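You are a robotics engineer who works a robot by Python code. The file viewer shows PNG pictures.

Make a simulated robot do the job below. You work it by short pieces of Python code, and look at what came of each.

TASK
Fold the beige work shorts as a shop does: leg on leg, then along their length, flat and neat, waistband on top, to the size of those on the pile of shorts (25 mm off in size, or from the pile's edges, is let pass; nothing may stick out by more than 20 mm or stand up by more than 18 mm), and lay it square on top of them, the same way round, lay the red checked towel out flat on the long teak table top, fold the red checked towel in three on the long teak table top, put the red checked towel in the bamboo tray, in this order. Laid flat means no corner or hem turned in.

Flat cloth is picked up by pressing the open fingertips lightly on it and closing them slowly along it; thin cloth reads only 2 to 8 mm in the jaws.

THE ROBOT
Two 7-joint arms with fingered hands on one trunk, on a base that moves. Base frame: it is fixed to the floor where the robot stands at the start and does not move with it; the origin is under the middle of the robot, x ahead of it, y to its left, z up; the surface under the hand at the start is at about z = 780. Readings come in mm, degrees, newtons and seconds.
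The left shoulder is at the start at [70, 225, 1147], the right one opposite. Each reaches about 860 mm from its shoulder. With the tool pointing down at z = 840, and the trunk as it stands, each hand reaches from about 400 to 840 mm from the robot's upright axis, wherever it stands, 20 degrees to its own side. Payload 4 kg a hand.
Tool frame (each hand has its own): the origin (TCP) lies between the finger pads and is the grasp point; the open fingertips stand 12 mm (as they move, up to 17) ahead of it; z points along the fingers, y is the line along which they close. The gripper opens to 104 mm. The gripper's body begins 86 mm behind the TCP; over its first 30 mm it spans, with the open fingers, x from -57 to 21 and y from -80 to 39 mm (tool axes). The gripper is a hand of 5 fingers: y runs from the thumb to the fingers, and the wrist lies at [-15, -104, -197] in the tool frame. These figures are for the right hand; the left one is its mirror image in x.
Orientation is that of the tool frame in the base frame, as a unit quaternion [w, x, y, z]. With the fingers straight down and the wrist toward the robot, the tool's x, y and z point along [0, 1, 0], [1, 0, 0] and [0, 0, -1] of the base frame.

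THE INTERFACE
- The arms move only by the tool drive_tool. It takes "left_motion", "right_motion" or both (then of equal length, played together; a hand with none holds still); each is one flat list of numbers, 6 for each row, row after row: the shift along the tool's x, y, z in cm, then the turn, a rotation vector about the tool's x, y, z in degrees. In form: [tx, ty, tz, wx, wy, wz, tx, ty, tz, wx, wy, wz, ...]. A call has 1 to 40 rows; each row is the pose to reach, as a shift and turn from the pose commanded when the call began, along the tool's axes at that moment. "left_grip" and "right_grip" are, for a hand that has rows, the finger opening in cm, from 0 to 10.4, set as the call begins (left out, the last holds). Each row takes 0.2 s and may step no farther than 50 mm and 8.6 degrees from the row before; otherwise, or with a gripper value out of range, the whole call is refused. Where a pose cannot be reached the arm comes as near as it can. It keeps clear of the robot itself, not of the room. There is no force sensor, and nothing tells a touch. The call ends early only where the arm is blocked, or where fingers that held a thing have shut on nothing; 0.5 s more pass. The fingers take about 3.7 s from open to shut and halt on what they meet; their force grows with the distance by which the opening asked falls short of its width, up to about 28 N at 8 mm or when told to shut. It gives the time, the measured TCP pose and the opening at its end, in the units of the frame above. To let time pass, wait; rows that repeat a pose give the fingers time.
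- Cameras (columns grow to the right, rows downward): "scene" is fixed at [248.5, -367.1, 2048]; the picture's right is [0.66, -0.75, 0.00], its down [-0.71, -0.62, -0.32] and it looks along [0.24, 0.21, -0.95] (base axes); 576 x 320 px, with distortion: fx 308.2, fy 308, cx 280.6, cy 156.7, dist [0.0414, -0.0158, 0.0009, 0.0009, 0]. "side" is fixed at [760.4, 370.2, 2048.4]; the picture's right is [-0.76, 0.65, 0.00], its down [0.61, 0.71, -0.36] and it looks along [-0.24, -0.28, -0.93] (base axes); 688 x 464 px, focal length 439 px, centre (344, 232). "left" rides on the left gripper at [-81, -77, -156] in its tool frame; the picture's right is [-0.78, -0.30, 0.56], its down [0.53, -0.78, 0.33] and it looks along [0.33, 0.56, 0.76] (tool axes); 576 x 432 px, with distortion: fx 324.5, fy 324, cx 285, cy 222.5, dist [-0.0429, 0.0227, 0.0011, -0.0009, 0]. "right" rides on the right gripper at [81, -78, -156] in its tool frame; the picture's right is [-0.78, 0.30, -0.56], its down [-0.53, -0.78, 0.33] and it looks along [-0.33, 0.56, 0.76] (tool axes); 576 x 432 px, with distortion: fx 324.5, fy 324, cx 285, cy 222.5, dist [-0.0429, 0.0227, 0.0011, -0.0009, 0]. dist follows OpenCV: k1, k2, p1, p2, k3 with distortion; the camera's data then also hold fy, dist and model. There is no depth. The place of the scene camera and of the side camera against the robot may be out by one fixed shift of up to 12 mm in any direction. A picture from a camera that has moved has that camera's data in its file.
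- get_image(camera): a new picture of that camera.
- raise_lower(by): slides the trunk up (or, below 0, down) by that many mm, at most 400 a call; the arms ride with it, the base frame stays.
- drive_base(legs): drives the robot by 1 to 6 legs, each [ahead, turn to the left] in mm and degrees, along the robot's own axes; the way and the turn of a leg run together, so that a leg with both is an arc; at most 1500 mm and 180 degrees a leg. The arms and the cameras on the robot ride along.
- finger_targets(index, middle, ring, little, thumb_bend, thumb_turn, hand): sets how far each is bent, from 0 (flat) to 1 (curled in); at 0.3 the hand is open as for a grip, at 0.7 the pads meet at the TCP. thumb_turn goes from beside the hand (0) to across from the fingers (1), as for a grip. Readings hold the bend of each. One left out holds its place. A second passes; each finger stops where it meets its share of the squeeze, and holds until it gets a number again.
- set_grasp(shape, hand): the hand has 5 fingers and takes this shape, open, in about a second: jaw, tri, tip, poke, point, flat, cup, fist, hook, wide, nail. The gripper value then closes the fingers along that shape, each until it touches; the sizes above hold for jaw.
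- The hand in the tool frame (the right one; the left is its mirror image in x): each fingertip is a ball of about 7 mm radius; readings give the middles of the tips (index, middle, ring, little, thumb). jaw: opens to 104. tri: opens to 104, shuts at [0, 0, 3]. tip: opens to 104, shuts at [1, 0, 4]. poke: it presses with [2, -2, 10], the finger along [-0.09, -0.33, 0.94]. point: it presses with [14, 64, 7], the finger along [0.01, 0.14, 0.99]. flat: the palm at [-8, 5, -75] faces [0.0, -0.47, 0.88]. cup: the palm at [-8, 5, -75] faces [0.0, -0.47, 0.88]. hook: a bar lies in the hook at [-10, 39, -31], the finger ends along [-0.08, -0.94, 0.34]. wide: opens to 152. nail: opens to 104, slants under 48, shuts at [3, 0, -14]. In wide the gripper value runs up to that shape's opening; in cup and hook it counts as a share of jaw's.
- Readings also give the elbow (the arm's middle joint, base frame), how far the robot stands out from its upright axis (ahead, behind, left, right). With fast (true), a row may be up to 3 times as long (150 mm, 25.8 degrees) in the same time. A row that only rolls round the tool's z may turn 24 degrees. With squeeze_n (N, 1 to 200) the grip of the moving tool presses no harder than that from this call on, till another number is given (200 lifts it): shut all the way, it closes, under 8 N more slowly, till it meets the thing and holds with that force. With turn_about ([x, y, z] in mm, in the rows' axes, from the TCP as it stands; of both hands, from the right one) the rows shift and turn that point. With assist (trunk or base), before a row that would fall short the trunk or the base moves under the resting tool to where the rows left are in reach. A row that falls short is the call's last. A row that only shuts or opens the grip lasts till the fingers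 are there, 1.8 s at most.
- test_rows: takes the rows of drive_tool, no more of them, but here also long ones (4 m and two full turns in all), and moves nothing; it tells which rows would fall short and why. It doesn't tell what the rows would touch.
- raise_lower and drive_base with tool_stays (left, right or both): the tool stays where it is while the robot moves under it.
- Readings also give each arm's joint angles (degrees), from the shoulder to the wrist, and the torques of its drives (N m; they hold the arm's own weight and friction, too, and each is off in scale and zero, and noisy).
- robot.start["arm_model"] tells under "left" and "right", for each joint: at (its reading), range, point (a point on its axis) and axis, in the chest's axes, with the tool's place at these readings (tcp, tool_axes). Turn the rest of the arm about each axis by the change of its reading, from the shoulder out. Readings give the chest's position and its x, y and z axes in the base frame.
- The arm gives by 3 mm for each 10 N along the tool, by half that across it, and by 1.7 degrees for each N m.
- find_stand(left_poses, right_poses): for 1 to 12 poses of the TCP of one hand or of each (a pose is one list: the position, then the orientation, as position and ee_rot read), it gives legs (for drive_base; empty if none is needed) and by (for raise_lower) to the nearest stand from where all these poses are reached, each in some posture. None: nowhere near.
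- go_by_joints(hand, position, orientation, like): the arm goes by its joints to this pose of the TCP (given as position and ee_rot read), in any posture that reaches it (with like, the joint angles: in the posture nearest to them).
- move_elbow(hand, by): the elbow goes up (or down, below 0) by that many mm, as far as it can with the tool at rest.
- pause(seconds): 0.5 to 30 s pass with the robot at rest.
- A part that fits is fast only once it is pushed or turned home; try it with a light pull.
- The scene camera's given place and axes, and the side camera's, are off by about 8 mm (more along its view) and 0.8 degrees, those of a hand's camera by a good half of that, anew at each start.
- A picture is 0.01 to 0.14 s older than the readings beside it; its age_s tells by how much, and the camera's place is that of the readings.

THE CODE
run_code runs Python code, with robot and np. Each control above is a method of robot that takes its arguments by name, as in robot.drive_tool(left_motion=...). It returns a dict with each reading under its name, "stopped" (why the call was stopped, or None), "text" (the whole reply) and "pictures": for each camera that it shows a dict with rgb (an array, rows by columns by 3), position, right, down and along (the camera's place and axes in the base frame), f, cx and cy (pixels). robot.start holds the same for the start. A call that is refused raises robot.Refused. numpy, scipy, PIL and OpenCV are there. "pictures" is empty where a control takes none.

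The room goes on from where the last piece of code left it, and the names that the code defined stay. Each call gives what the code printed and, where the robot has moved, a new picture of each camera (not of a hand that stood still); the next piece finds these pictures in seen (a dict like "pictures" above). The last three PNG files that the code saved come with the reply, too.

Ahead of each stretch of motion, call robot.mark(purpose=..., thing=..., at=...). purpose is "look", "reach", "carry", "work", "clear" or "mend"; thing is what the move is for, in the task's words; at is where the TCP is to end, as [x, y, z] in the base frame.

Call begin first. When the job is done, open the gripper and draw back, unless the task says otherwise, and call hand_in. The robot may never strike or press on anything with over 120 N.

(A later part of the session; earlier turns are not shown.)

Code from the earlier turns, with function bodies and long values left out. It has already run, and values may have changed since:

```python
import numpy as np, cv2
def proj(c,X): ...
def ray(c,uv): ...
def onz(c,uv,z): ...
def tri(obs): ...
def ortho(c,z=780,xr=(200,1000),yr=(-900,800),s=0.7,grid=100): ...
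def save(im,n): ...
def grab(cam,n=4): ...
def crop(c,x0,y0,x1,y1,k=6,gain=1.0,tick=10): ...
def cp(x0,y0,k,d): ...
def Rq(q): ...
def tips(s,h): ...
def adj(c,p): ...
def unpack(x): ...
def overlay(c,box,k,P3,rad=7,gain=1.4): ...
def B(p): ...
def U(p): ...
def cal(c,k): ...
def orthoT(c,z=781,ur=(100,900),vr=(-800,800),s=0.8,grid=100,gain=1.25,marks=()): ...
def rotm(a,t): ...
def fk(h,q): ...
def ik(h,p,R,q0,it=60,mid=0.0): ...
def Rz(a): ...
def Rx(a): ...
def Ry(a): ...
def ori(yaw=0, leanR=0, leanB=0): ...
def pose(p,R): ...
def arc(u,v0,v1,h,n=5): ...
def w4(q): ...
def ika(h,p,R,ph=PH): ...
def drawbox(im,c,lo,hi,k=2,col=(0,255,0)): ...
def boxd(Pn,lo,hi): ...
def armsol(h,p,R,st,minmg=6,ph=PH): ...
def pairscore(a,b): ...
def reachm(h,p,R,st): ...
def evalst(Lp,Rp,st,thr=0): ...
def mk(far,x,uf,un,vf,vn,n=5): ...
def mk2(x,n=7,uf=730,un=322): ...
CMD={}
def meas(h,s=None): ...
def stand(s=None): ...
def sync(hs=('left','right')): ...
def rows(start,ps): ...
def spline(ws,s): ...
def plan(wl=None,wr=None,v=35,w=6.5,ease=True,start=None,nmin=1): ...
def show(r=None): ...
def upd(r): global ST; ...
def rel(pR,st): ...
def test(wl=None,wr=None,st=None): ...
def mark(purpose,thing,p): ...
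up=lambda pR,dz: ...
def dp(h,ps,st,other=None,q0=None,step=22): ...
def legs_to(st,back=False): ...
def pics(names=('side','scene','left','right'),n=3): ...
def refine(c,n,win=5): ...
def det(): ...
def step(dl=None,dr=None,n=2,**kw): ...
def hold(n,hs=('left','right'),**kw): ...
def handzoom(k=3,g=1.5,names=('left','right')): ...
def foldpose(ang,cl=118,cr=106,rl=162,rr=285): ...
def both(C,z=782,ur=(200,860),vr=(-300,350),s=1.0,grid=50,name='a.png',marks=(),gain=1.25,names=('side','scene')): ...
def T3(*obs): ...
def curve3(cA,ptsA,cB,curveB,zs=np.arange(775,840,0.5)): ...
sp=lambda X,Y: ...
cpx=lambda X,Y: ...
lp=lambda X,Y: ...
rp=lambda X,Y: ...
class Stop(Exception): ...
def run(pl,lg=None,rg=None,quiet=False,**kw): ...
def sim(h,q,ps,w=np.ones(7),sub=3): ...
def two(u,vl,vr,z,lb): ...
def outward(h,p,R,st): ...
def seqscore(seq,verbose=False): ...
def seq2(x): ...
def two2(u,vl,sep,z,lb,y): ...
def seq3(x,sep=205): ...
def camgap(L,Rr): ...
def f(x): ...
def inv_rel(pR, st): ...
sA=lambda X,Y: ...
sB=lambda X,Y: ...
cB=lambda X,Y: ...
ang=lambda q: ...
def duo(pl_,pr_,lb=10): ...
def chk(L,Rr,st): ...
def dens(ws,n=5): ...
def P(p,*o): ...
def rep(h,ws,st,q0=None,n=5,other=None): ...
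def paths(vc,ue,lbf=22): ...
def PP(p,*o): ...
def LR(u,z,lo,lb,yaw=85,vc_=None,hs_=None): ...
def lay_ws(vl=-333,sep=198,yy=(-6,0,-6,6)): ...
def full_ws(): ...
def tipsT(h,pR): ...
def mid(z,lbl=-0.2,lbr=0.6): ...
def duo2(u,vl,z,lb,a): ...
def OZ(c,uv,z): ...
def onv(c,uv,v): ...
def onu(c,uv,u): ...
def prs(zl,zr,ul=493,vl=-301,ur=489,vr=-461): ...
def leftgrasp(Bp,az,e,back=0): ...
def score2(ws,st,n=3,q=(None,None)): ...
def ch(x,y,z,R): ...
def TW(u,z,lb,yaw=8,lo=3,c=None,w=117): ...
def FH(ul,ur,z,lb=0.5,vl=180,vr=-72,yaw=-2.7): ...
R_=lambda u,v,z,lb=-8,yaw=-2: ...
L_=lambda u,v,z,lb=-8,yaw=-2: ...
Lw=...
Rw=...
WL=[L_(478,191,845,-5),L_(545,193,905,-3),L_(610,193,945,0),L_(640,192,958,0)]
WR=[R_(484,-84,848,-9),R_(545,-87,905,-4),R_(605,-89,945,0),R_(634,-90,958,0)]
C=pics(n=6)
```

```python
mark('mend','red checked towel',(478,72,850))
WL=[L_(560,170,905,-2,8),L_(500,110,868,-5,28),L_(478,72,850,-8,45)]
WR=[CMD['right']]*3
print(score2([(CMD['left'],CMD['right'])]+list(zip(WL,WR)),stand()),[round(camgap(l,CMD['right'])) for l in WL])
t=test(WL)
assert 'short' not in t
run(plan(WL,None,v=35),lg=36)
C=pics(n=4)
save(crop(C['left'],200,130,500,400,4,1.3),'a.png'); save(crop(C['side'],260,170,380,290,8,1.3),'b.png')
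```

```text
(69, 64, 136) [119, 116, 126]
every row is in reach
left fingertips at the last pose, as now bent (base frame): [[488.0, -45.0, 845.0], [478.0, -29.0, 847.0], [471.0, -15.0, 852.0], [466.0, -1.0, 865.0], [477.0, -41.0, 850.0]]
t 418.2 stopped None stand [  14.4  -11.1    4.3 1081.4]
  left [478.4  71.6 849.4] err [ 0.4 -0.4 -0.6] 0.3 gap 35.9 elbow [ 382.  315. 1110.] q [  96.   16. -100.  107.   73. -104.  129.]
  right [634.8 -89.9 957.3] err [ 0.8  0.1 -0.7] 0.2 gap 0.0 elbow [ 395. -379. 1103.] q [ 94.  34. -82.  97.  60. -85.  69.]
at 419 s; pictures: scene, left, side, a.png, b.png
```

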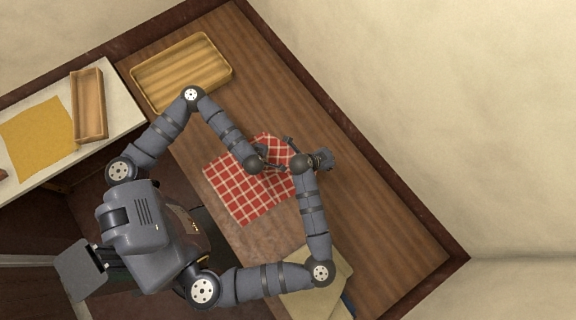

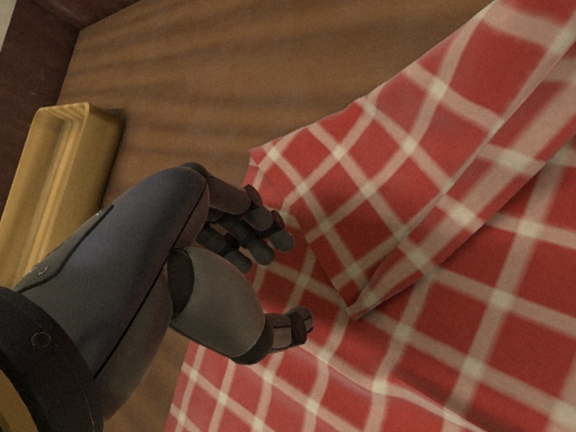

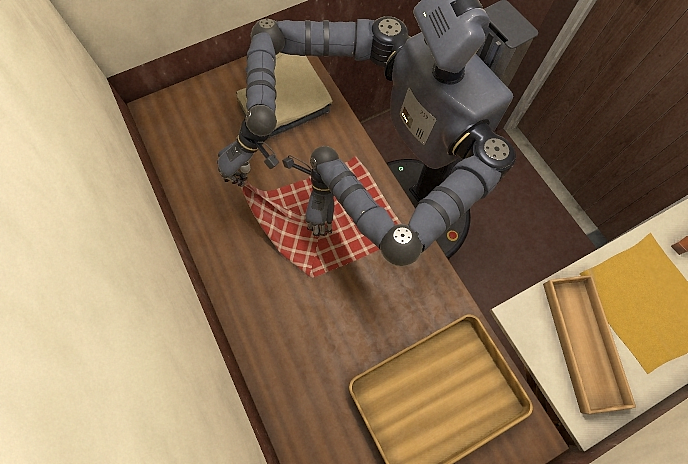

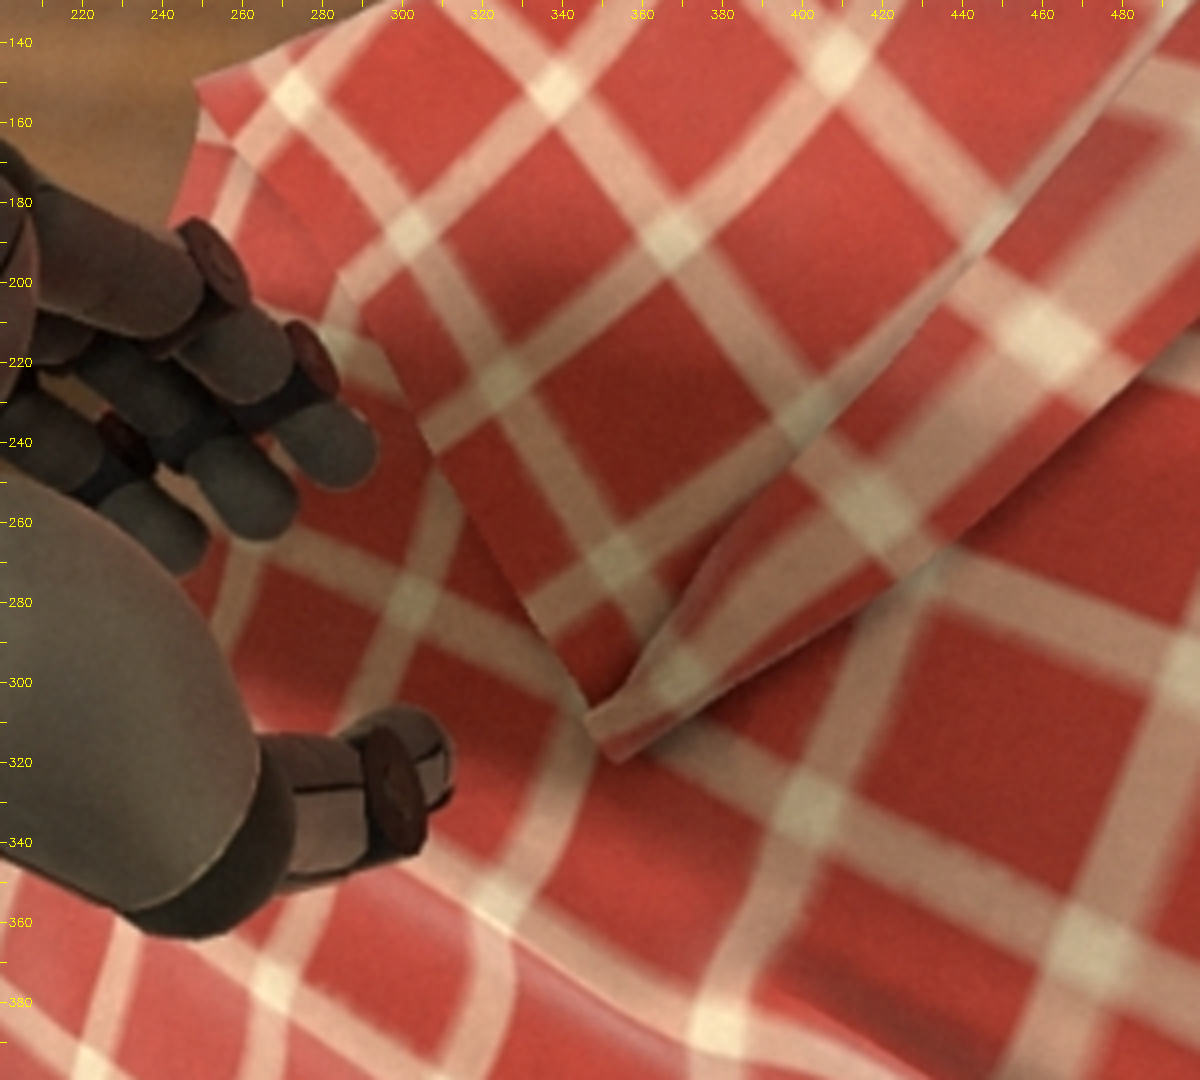

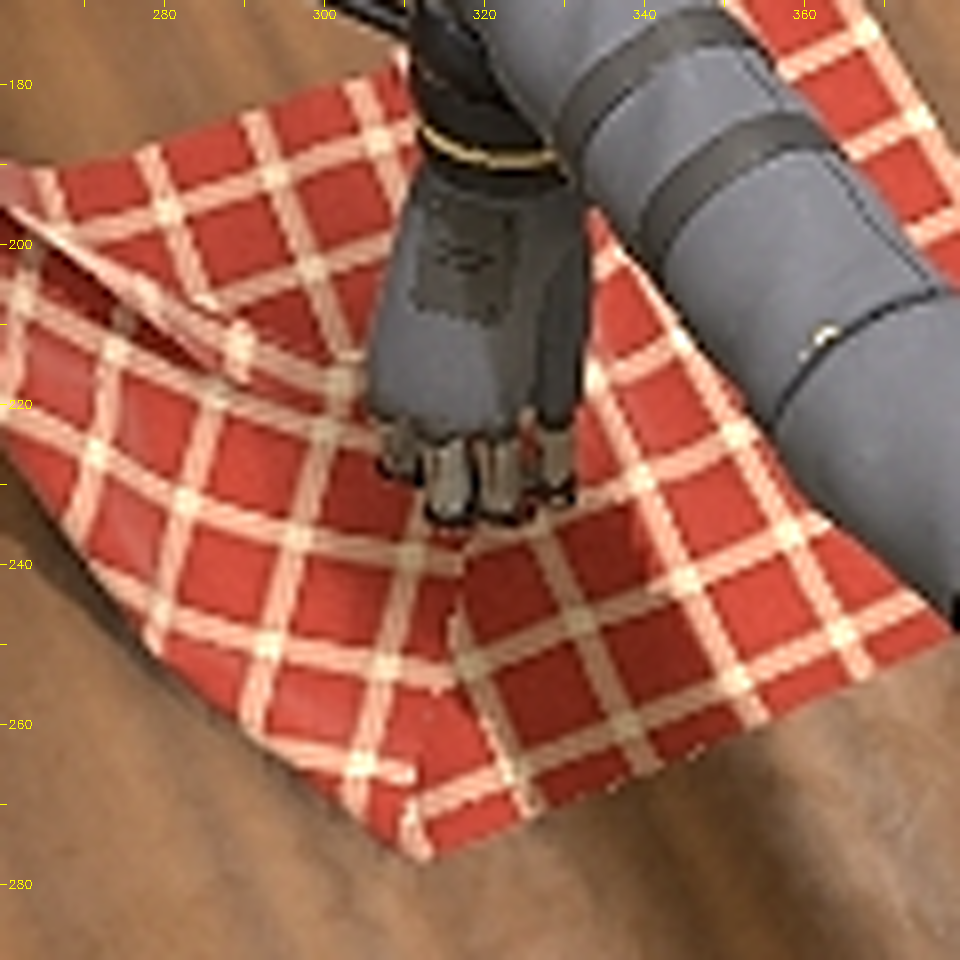

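```python
c=C['left']
for nm,uv in (('fold0',(354,320)),('fold1',(380,303)),('fold2',(428,272)),('fold3',(478,226)),('side',(332,282)),('side2',(306,238)),('x21',(353,268)),('x22',(402,235))):
    print(nm,OZ(c,uv,785).round(0))
f0=OZ(c,(354,320),785); f1=OZ(c,(380,303),785)
for nm,uv,f in (('tip',(346,308),f0),('e1',(361,291),f1),('e2',(380,263),None),('e3',(402,240),None)):
    print(nm,[(OZ(c,uv,z).round(0).tolist(),None if f is None else round(np.linalg.norm(OZ(c,uv,z)-f))) for z in (790,795,800,805,810)])
both(C,z=785,ur=(420,600),vr=(-40,180),s=3,names=('left','side'),grid=20,name='a.png',gain=1.4)
```

```text
fold0 [459.  47. 785.]
fold1 [476.  32. 785.]
fold2 [505.   7. 785.]
fold3 [540. -15. 785.]
side [479.  71. 785.]
side2 [507. 104. 785.]
x21 [494.  57. 785.]
x22 [525.  29. 785.]
tip [([466.0, 53.0, 790.0], 10), ([467.0, 50.0, 795.0], 13), ([468.0, 48.0, 800.0], 17), ([468.0, 46.0, 805.0], 22), ([469.0, 44.0, 810.0], 27)]
e1 [([481.0, 45.0, 790.0], 15), ([481.0, 43.0, 795.0], 16), ([482.0, 41.0, 800.0], 18), ([482.0, 39.0, 805.0], 22), ([483.0, 37.0, 810.0], 26)]
e2 [([503.0, 37.0, 790.0], None), ([503.0, 35.0, 795.0], None), ([503.0, 33.0, 800.0], None), ([503.0, 32.0, 805.0], None), ([503.0, 30.0, 810.0], None)]
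e3 [([521.0, 26.0, 790.0], None), ([521.0, 25.0, 795.0], None), ([521.0, 23.0, 800.0], None), ([520.0, 22.0, 805.0], None), ([520.0, 20.0, 810.0], None)]
at 419 s; pictures: a.png
```

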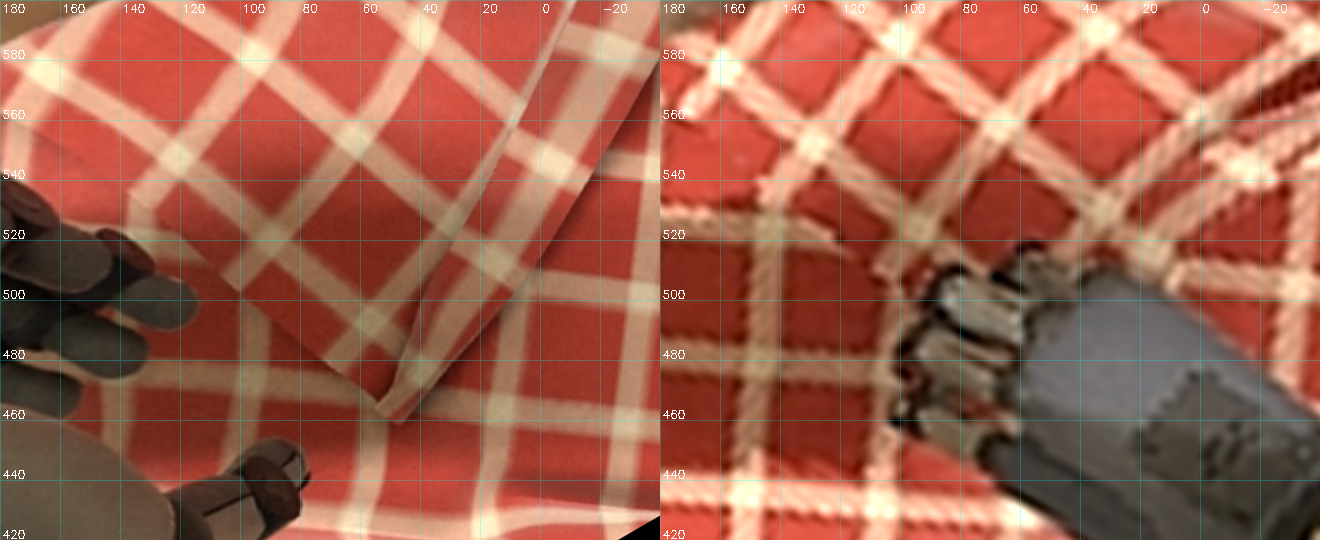

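```python
mark('mend','red checked towel',(478,38,796))
WL=[L_(483,47,818,-4,46),L_(483,43,797,-3,46)]
t=test(WL+[L_(478,38,795.5,-1,46)])
assert 'short' not in t
run(plan(WL,None,v=20))
C=pics(('left',),4); a=crop(C['left'],200,180,400,380,3,1.6)
print(tipsT('left',meas('left')))
save(a,'a.png')
```

```text
every row is in reach
left fingertips at the last pose, as now bent (base frame): [[498.0, -65.0, 791.0], [489.0, -51.0, 791.0], [481.0, -36.0, 795.0], [475.0, -23.0, 807.0], [452.0, -87.0, 793.0]]
t 420.0 stopped None stand [  14.5  -11.2    4.3 1084.1]
  left [483.6  42.2 796.4] err [ 0.6 -0.8 -0.6] 0.5 gap 35.9 elbow [ 393.  276. 1093.] q [  93.    9. -108.  104.   67.  -99.  138.]
  right [634.9 -89.9 956.9] err [ 0.9  0.1 -1.1] 0.2 gap 0.0 elbow [ 395. -379. 1104.] q [ 94.  34. -83.  97.  60. -85.  69.]
[[505.4  55.9 791.1]
 [492.4  67.9 791.4]
 [481.2  80.7 796.8]
 [473.1  91.6 808.7]
 [464.7  24.2 795.7]]
at 420 s; pictures: scene, left, side, a.png
```

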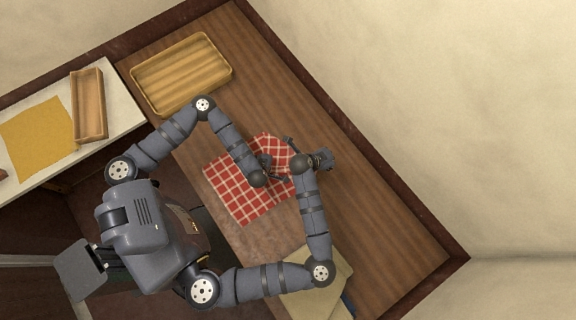

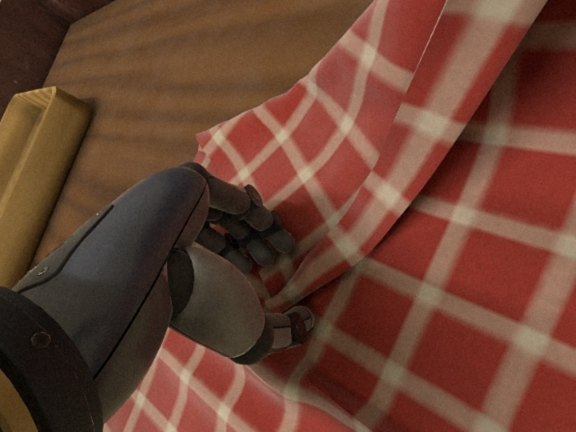

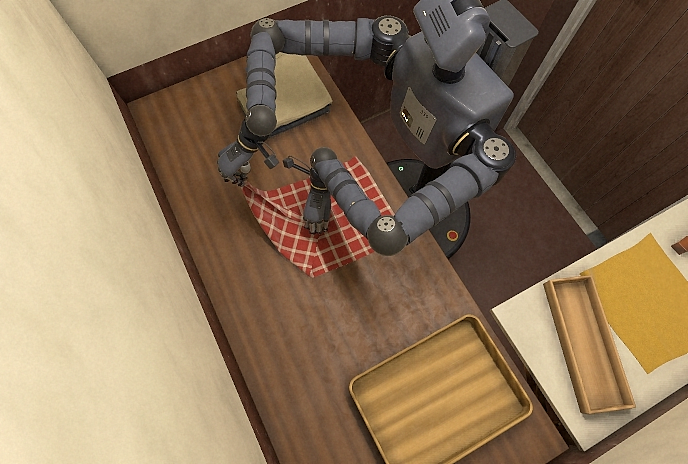

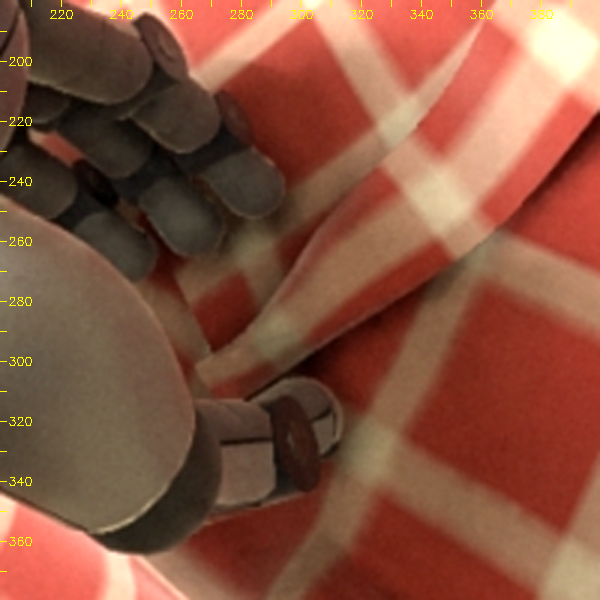

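```python
Lw=[L_(u,v,z,lb,46) for u,v,z,lb in zip(np.linspace(482.3,478,6),np.linspace(42,37,6),np.linspace(796.7,795.5,6),np.linspace(-2.7,-1,6))]
run({'left':Lw+[Lw[-1]]*3},lg=0)
det()
C=pics(('left',),4); save(crop(C['left'],200,180,400,380,4,1.6),'a.png')
```

```text
t 422.4 stopped None stand [  14.2  -11.1    4.3 1084.1]
  left [477.7  36.4 795.1] err [-0.3 -0.6 -0.4] 0.2 gap 0.0 elbow [ 393.  271. 1091.] q [  92.    8. -108.  105.   65. -100.  141.]
  right [634.7 -89.9 957.1] err [ 0.7  0.1 -0.9] 0.2 gap 0.0 elbow [ 395. -379. 1104.] q [ 94.  34. -83.  97.  60. -85.  69.]
   left [[-6.3, 4.0, 4.5], [7.2, 4.7, 5.0], [28.3, -0.3, -1.1], [1.2, -7.3, 3.1]] [14.8, -0.45, 8.02, 0.66, -0.42, -0.6, -0.02]
   right [[5.9, 0.9, 4.2], [-10.1, 4.1, 7.1], [-27.4, -0.1, -0.1], [-2.1, -2.6, 1.3]] [13.44, 0.23, 7.65, -0.07, -0.78, 0.37, 0.06]
at 423 s; pictures: scene, left, side, a.png
```

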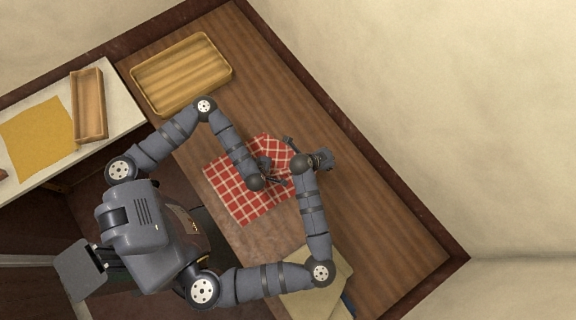

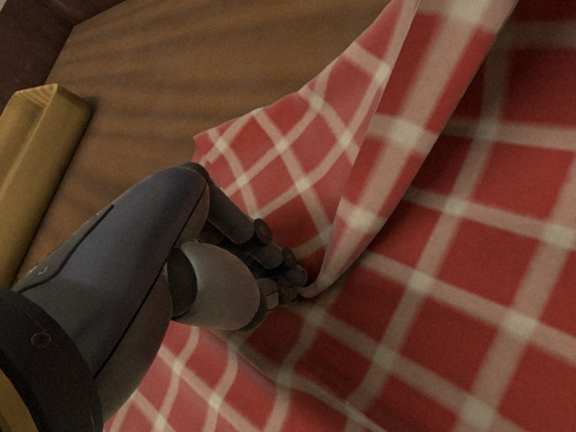

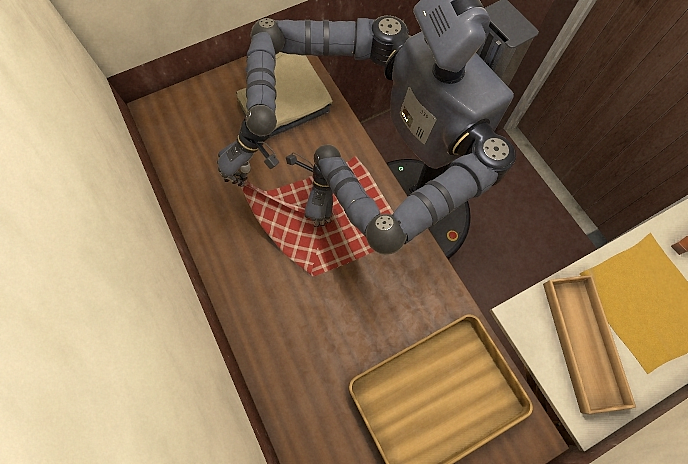

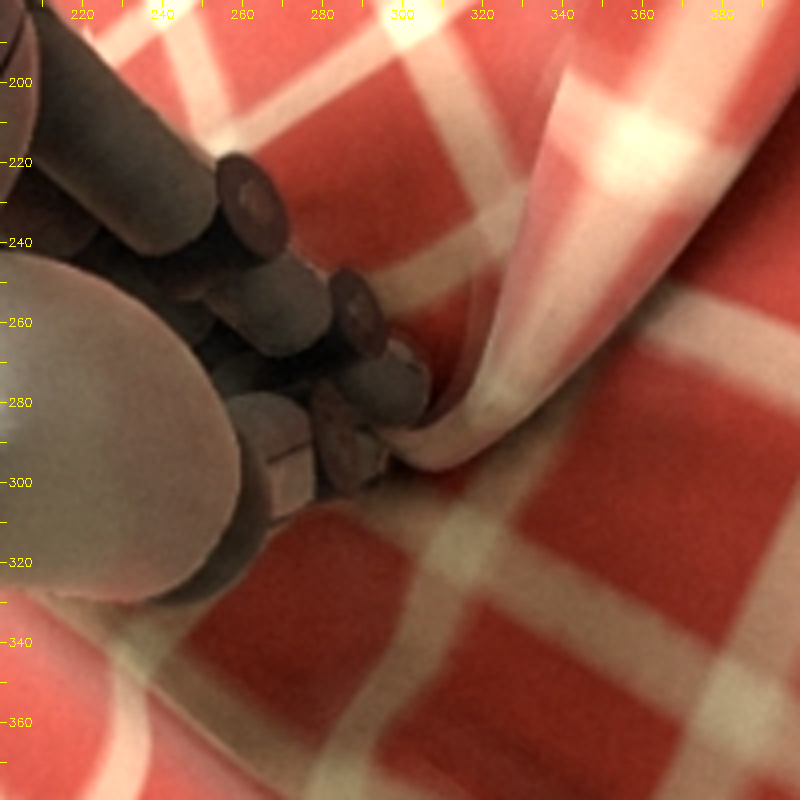

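```python
mark('mend','red checked towel',(640,184,957))
WL=[L_(481,52,815,-1,43),L_(492,88,845,-1,34)]
run(plan(WL,None,v=20))
det()
C=pics(('left',),4); save(crop(C['left'],200,150,460,410,3,1.5),'a.png')
```

```text
t 424.9 stopped None stand [  14.4  -11.1    4.3 1085.3]
  left [492.1  87.  844.4] err [ 0.1 -1.  -0.6] 0.4 gap 0.0 elbow [ 371.  340. 1132.] q [ 100.   21. -108.  115.   63.  -94.  126.]
  right [634.9 -89.9 957.1] err [ 0.9  0.1 -0.9] 0.2 gap 0.0 elbow [ 395. -379. 1105.] q [ 94.  34. -83.  97.  60. -85.  69.]
   left [[-5.5, -1.2, 2.8], [13.6, 4.8, 6.1], [28.3, -0.3, -1.1], [3.9, -5.5, 2.3]] [14.92, -0.71, 8.57, -0.44, -0.63, -0.59, 0.0]
   right [[5.9, 0.9, 4.2], [-10.1, 4.1, 7.1], [-27.4, -0.1, -0.1], [-2.1, -2.6, 1.3]] [12.94, -0.1, 7.4, 0.29, -0.86, 0.38, 0.08]
at 425 s; pictures: scene, left, side, a.png
```

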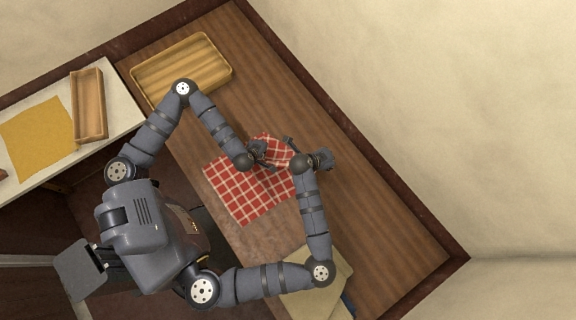

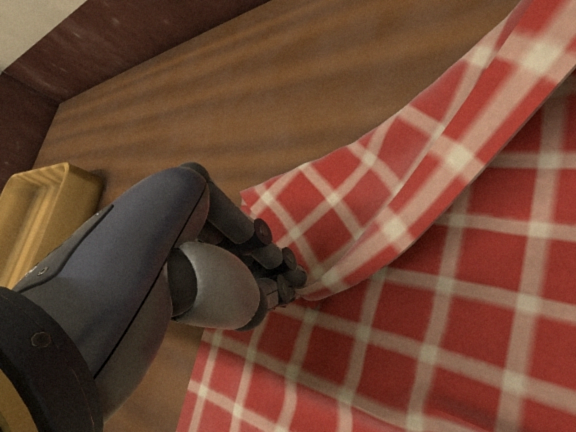

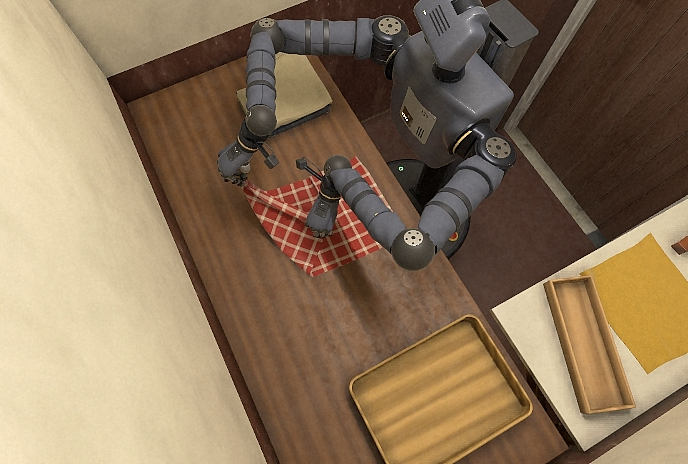

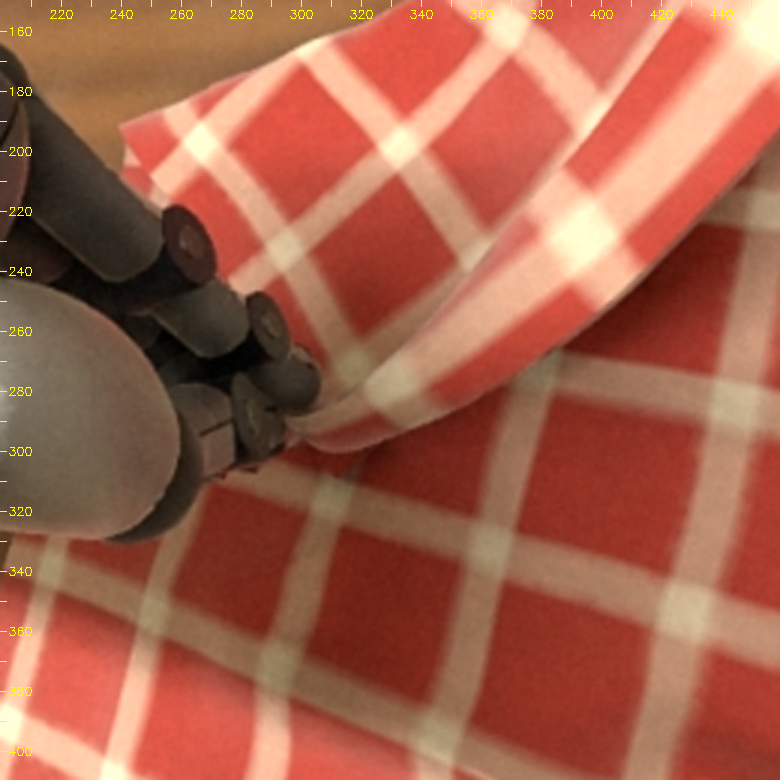

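```python
WL=[L_(535,138,885,0,18),L_(595,170,930,0,5),L_(641,180,957,0,-2)]
run(plan(WL,None,v=26))
det()
C=pics(); both(C,ur=(200,750),vr=(-200,300),s=1.3,grid=50,name='b.png')
```

```text
t 427.2 stopped None stand [  14.3  -11.1    4.3 1084.6]
  left [642.  177.5 956.7] err [ 1.  -2.5 -0.3] 0.2 gap 0.0 elbow [ 318.  418. 1163.] q [ 107.   37. -103.   91.   75.  -63.   55.]
  right [634.5 -87.6 957.6] err [ 0.5  2.4 -0.4] 0.2 gap 0.0 elbow [ 396. -378. 1105.] q [ 94.  34. -83.  97.  60. -84.  69.]
   left [[-5.5, -1.2, 2.8], [13.7, 4.9, 5.6], [28.3, -0.3, -1.1], [5.0, -4.4, 1.5]] [16.39, 0.95, 8.49, -2.33, -1.33, -0.59, -0.25]
   right [[5.9, 0.9, 4.2], [-10.1, 4.1, 7.1], [-27.4, -0.1, -0.1], [-2.1, -2.6, 1.3]] [12.82, 3.99, 6.67, -1.56, -1.35, -0.92, -0.15]
at 428 s; pictures: scene, left, side, b.png
```

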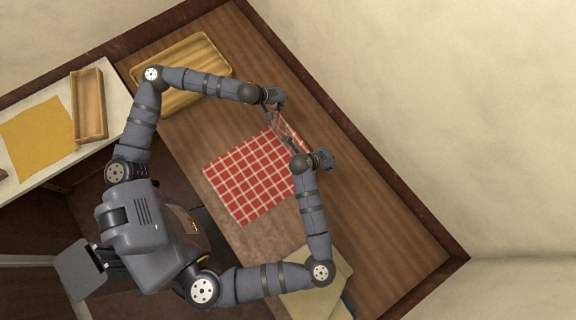

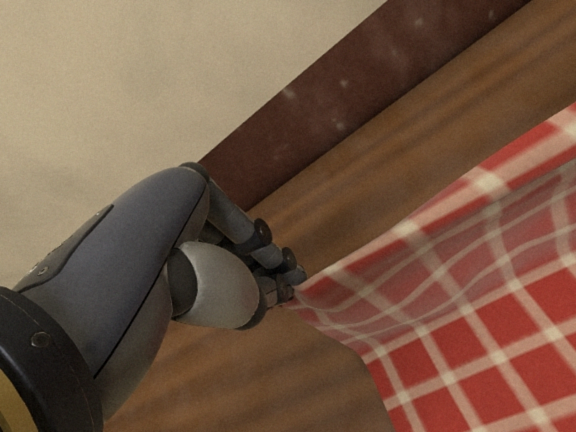

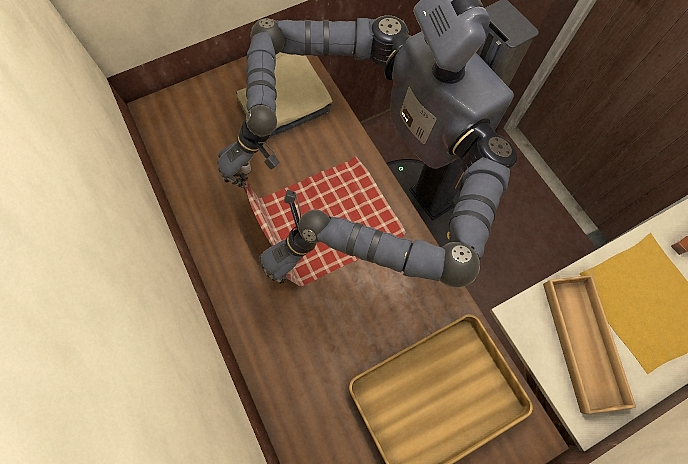

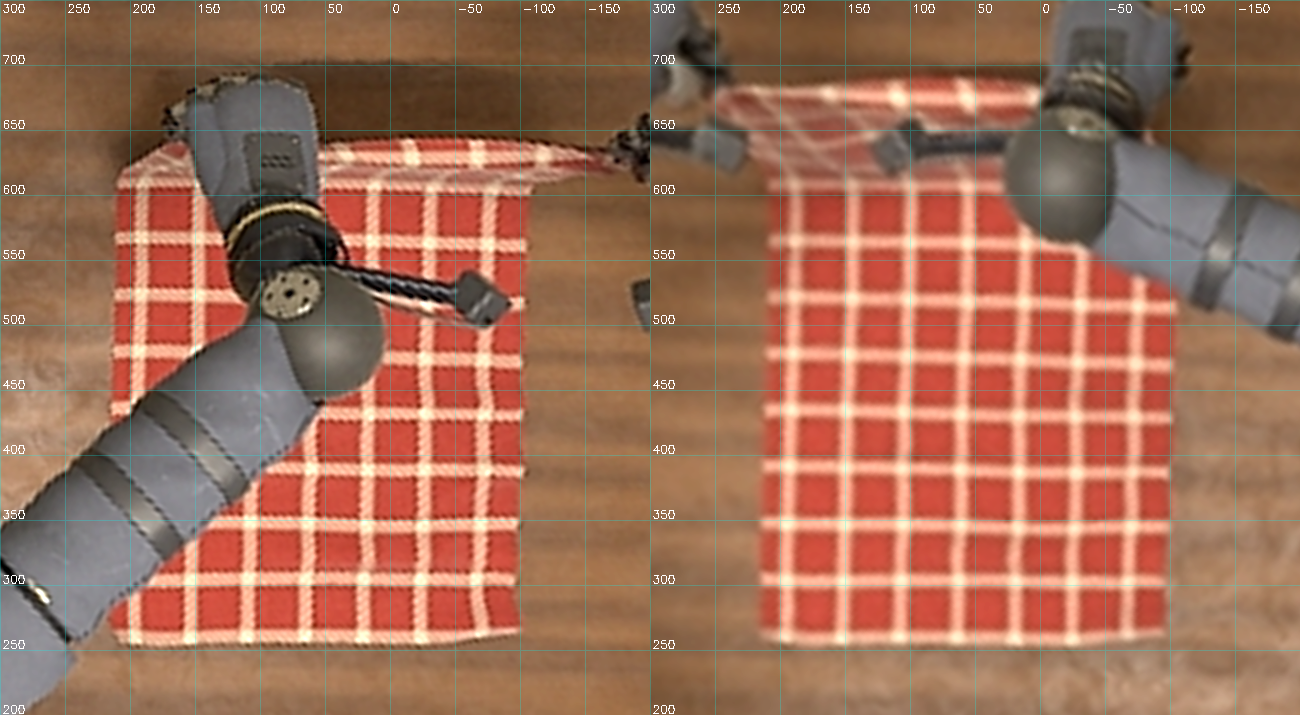

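```python
mark('work','red checked towel',(459,188,800))
WL=[L_(612,180,944,1),L_(575,182,918,3),L_(530,184,882,5),L_(488,186,838,6),L_(459,188,800,6)]
WR=[R_(606,-84,944,1),R_(570,-82,918,3),R_(526,-80,882,5),R_(484,-78,838,6),R_(456,-76,800,6)]
print(score2(list(zip(WL,WR)),stand()))
t=test(WL,WR); assert 'short' not in t
run(plan(WL,WR,v=26))
det()
C=handzoom(g=1.3); C=pics(); both(C,ur=(200,750),vr=(-200,300),s=1.3,grid=50,name='b.png')
```

```text
(29, 30, 46)
every row is in reach
left fingertips at the last pose, as now bent (base frame): [[488.0, 71.0, 797.0], [499.0, 89.0, 794.0], [497.0, 104.0, 800.0], [501.0, 119.0, 812.0], [488.0, 83.0, 798.0]]
right fingertips at the last pose, as now bent (base frame): [[430.0, -173.0, 796.0], [429.0, -189.0, 794.0], [419.0, -205.0, 799.0], [415.0, -220.0, 811.0], [424.0, -179.0, 797.0]]
t 430.4 stopped None stand [  14.1  -11.     4.3 1084.9]
  left [458.  187.1 799.6] err [-1.  -0.9 -0.4] 0.3 gap 0.0 elbow [ 253.  492. 1081.] q [  91.   55. -114.  134.   29.  -67.   92.]
  right [455.8 -75.  800.3] err [-0.2  1.   0.3] 0.4 gap 0.0 elbow [ 378. -396. 1015.] q [ 76.  38. -98. 134.  28. -96. 104.]
   left [[-5.8, -2.0, 3.0], [13.7, 4.9, 5.6], [28.3, -0.3, -1.1], [5.0, -4.4, 1.5]] [11.22, 0.62, 7.43, 1.03, -0.97, -0.65, -0.18]
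   right [[5.9, 0.9, 4.2], [-10.1, 4.1, 7.1], [-27.4, -0.1, -0.1], [-2.1, -2.6, 1.3]] [9.99, 2.08, 5.04, 2.06, -0.34, -0.58, -0.12]
at 430 s; pictures: scene, right, left, side, h.png, b.png
```

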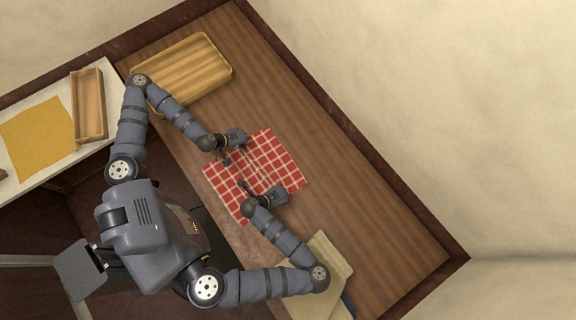

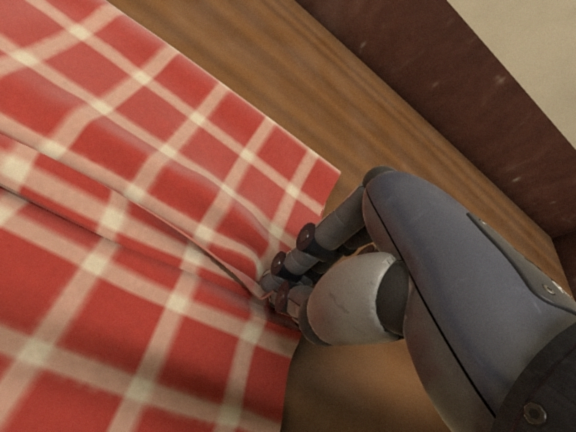

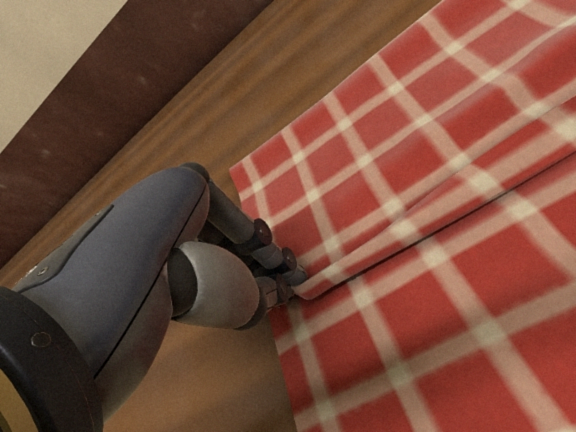

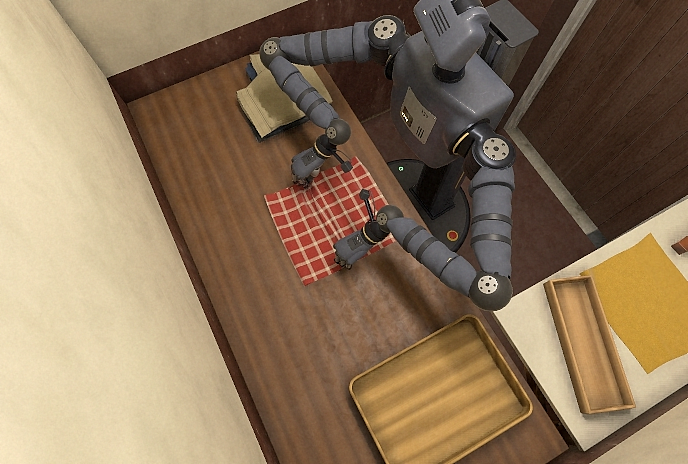

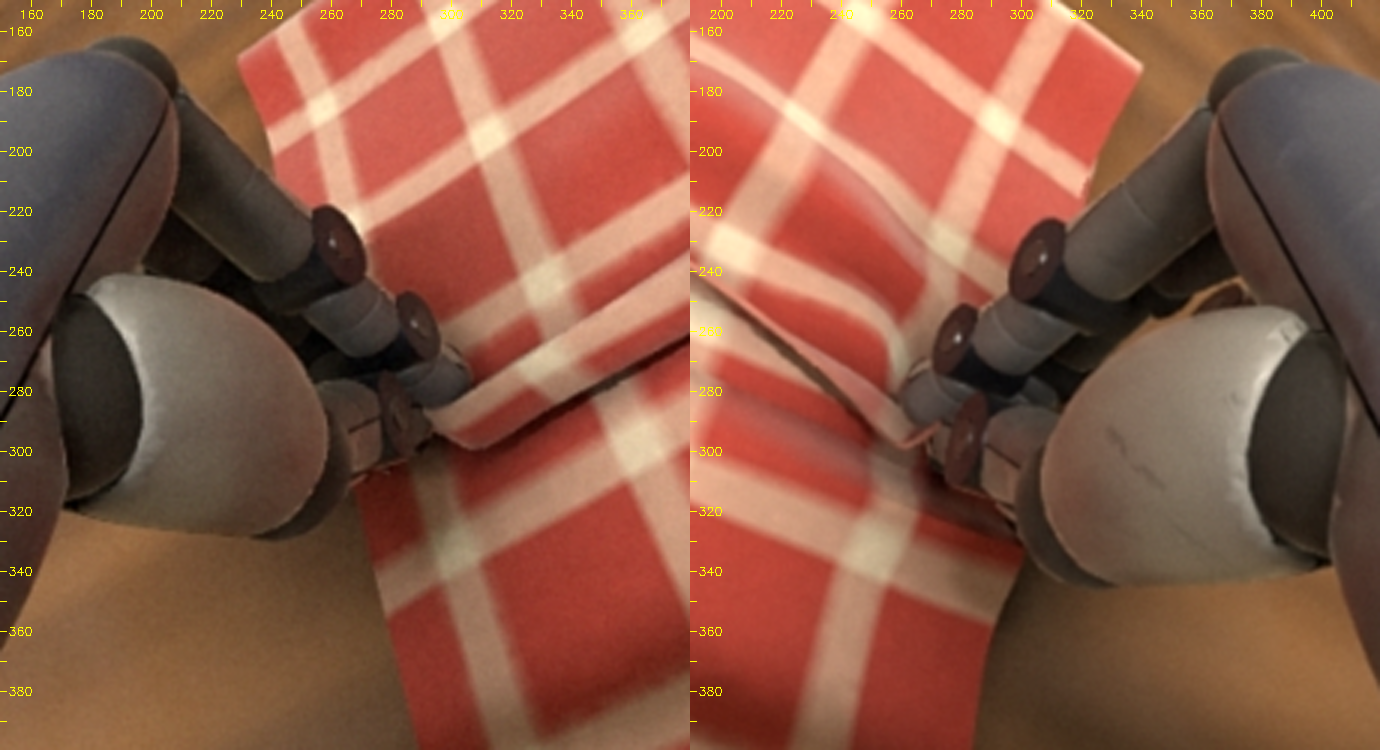

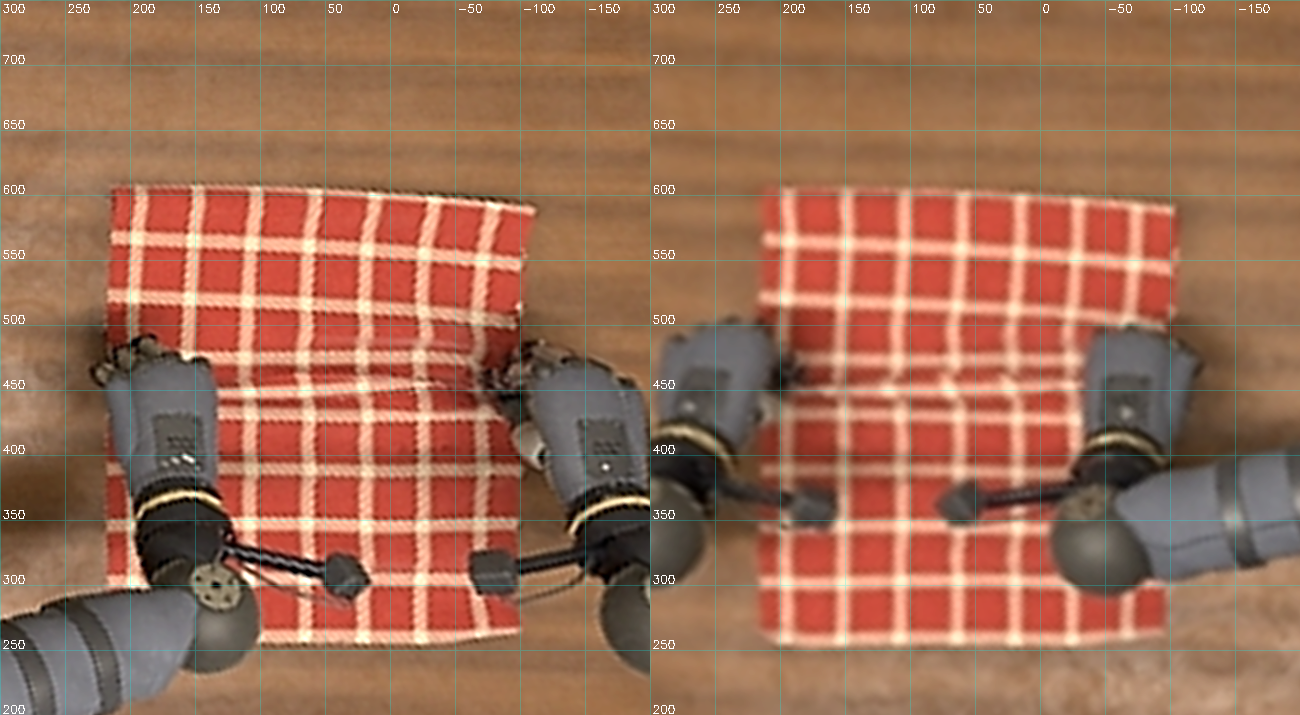

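```python
run(plan([L_(461,188,800,5)],[R_(472,-75,800,5)],v=9))
mark('work','red checked towel',(420,188,799))
n=8
Lw=[L_(u,188,z,lb) for u,z,lb in zip(np.linspace(457,420,n),np.linspace(800,798.5,n),np.linspace(4,-6,n))]
Rw=[R_(u,-75,z,lb) for u,z,lb in zip(np.linspace(467,420,n),np.linspace(800,798.5,n),np.linspace(4,-6,n))]
run({'left':Lw,'right':Rw},lg=32,rg=32)
det()
C=handzoom(g=1.3); C=pics(); both(C,ur=(200,750),vr=(-200,300),s=1.3,grid=50,name='b.png')
```

```text
t 431.3 stopped None stand [  14.   -11.     4.3 1084.8]
  left [460.7 187.2 799.4] err [-0.3 -0.8 -0.6] 0.2 gap 0.0 elbow [ 254.  492. 1082.] q [  92.   54. -114.  133.   30.  -67.   91.]
  right [471.6 -73.9 800.5] err [-0.4  1.1  0.5] 0.2 gap 0.0 elbow [ 378. -397. 1018.] q [ 76.  38. -97. 131.  30. -93. 102.]
t 433.3 stopped None stand [  14.2  -10.8    4.3 1084.7]
  left [419.5 187.9 798.4] err [-0.5 -0.1 -0.1] 0.2 gap 31.7 elbow [ 250.  494. 1097.] q [  96.   55. -115.  135.   46.  -67.   86.]
  right [420.4 -74.8 798.1] err [ 0.4  0.2 -0.4] 0.1 gap 32.3 elbow [ 378. -397. 1018.] q [ 76.  38. -94. 134.  43. -95. 102.]
   left [[-6.1, 22.4, 4.6], [10.8, 23.5, 4.4], [28.2, 24.2, 0.4], [-0.3, -24.0, 3.0]] [10.75, -1.33, 8.13, 1.44, -0.54, 0.04, -0.13]
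   right [[6.4, 24.0, 3.3], [-11.9, 23.7, 4.1], [-27.9, 22.6, 0.7], [0.6, -24.9, 2.8]] [10.2, 0.23, 5.83, 2.23, -0.62, -0.22, -0.04]
at 434 s; pictures: scene, right, left, side, h.png, b.png
```

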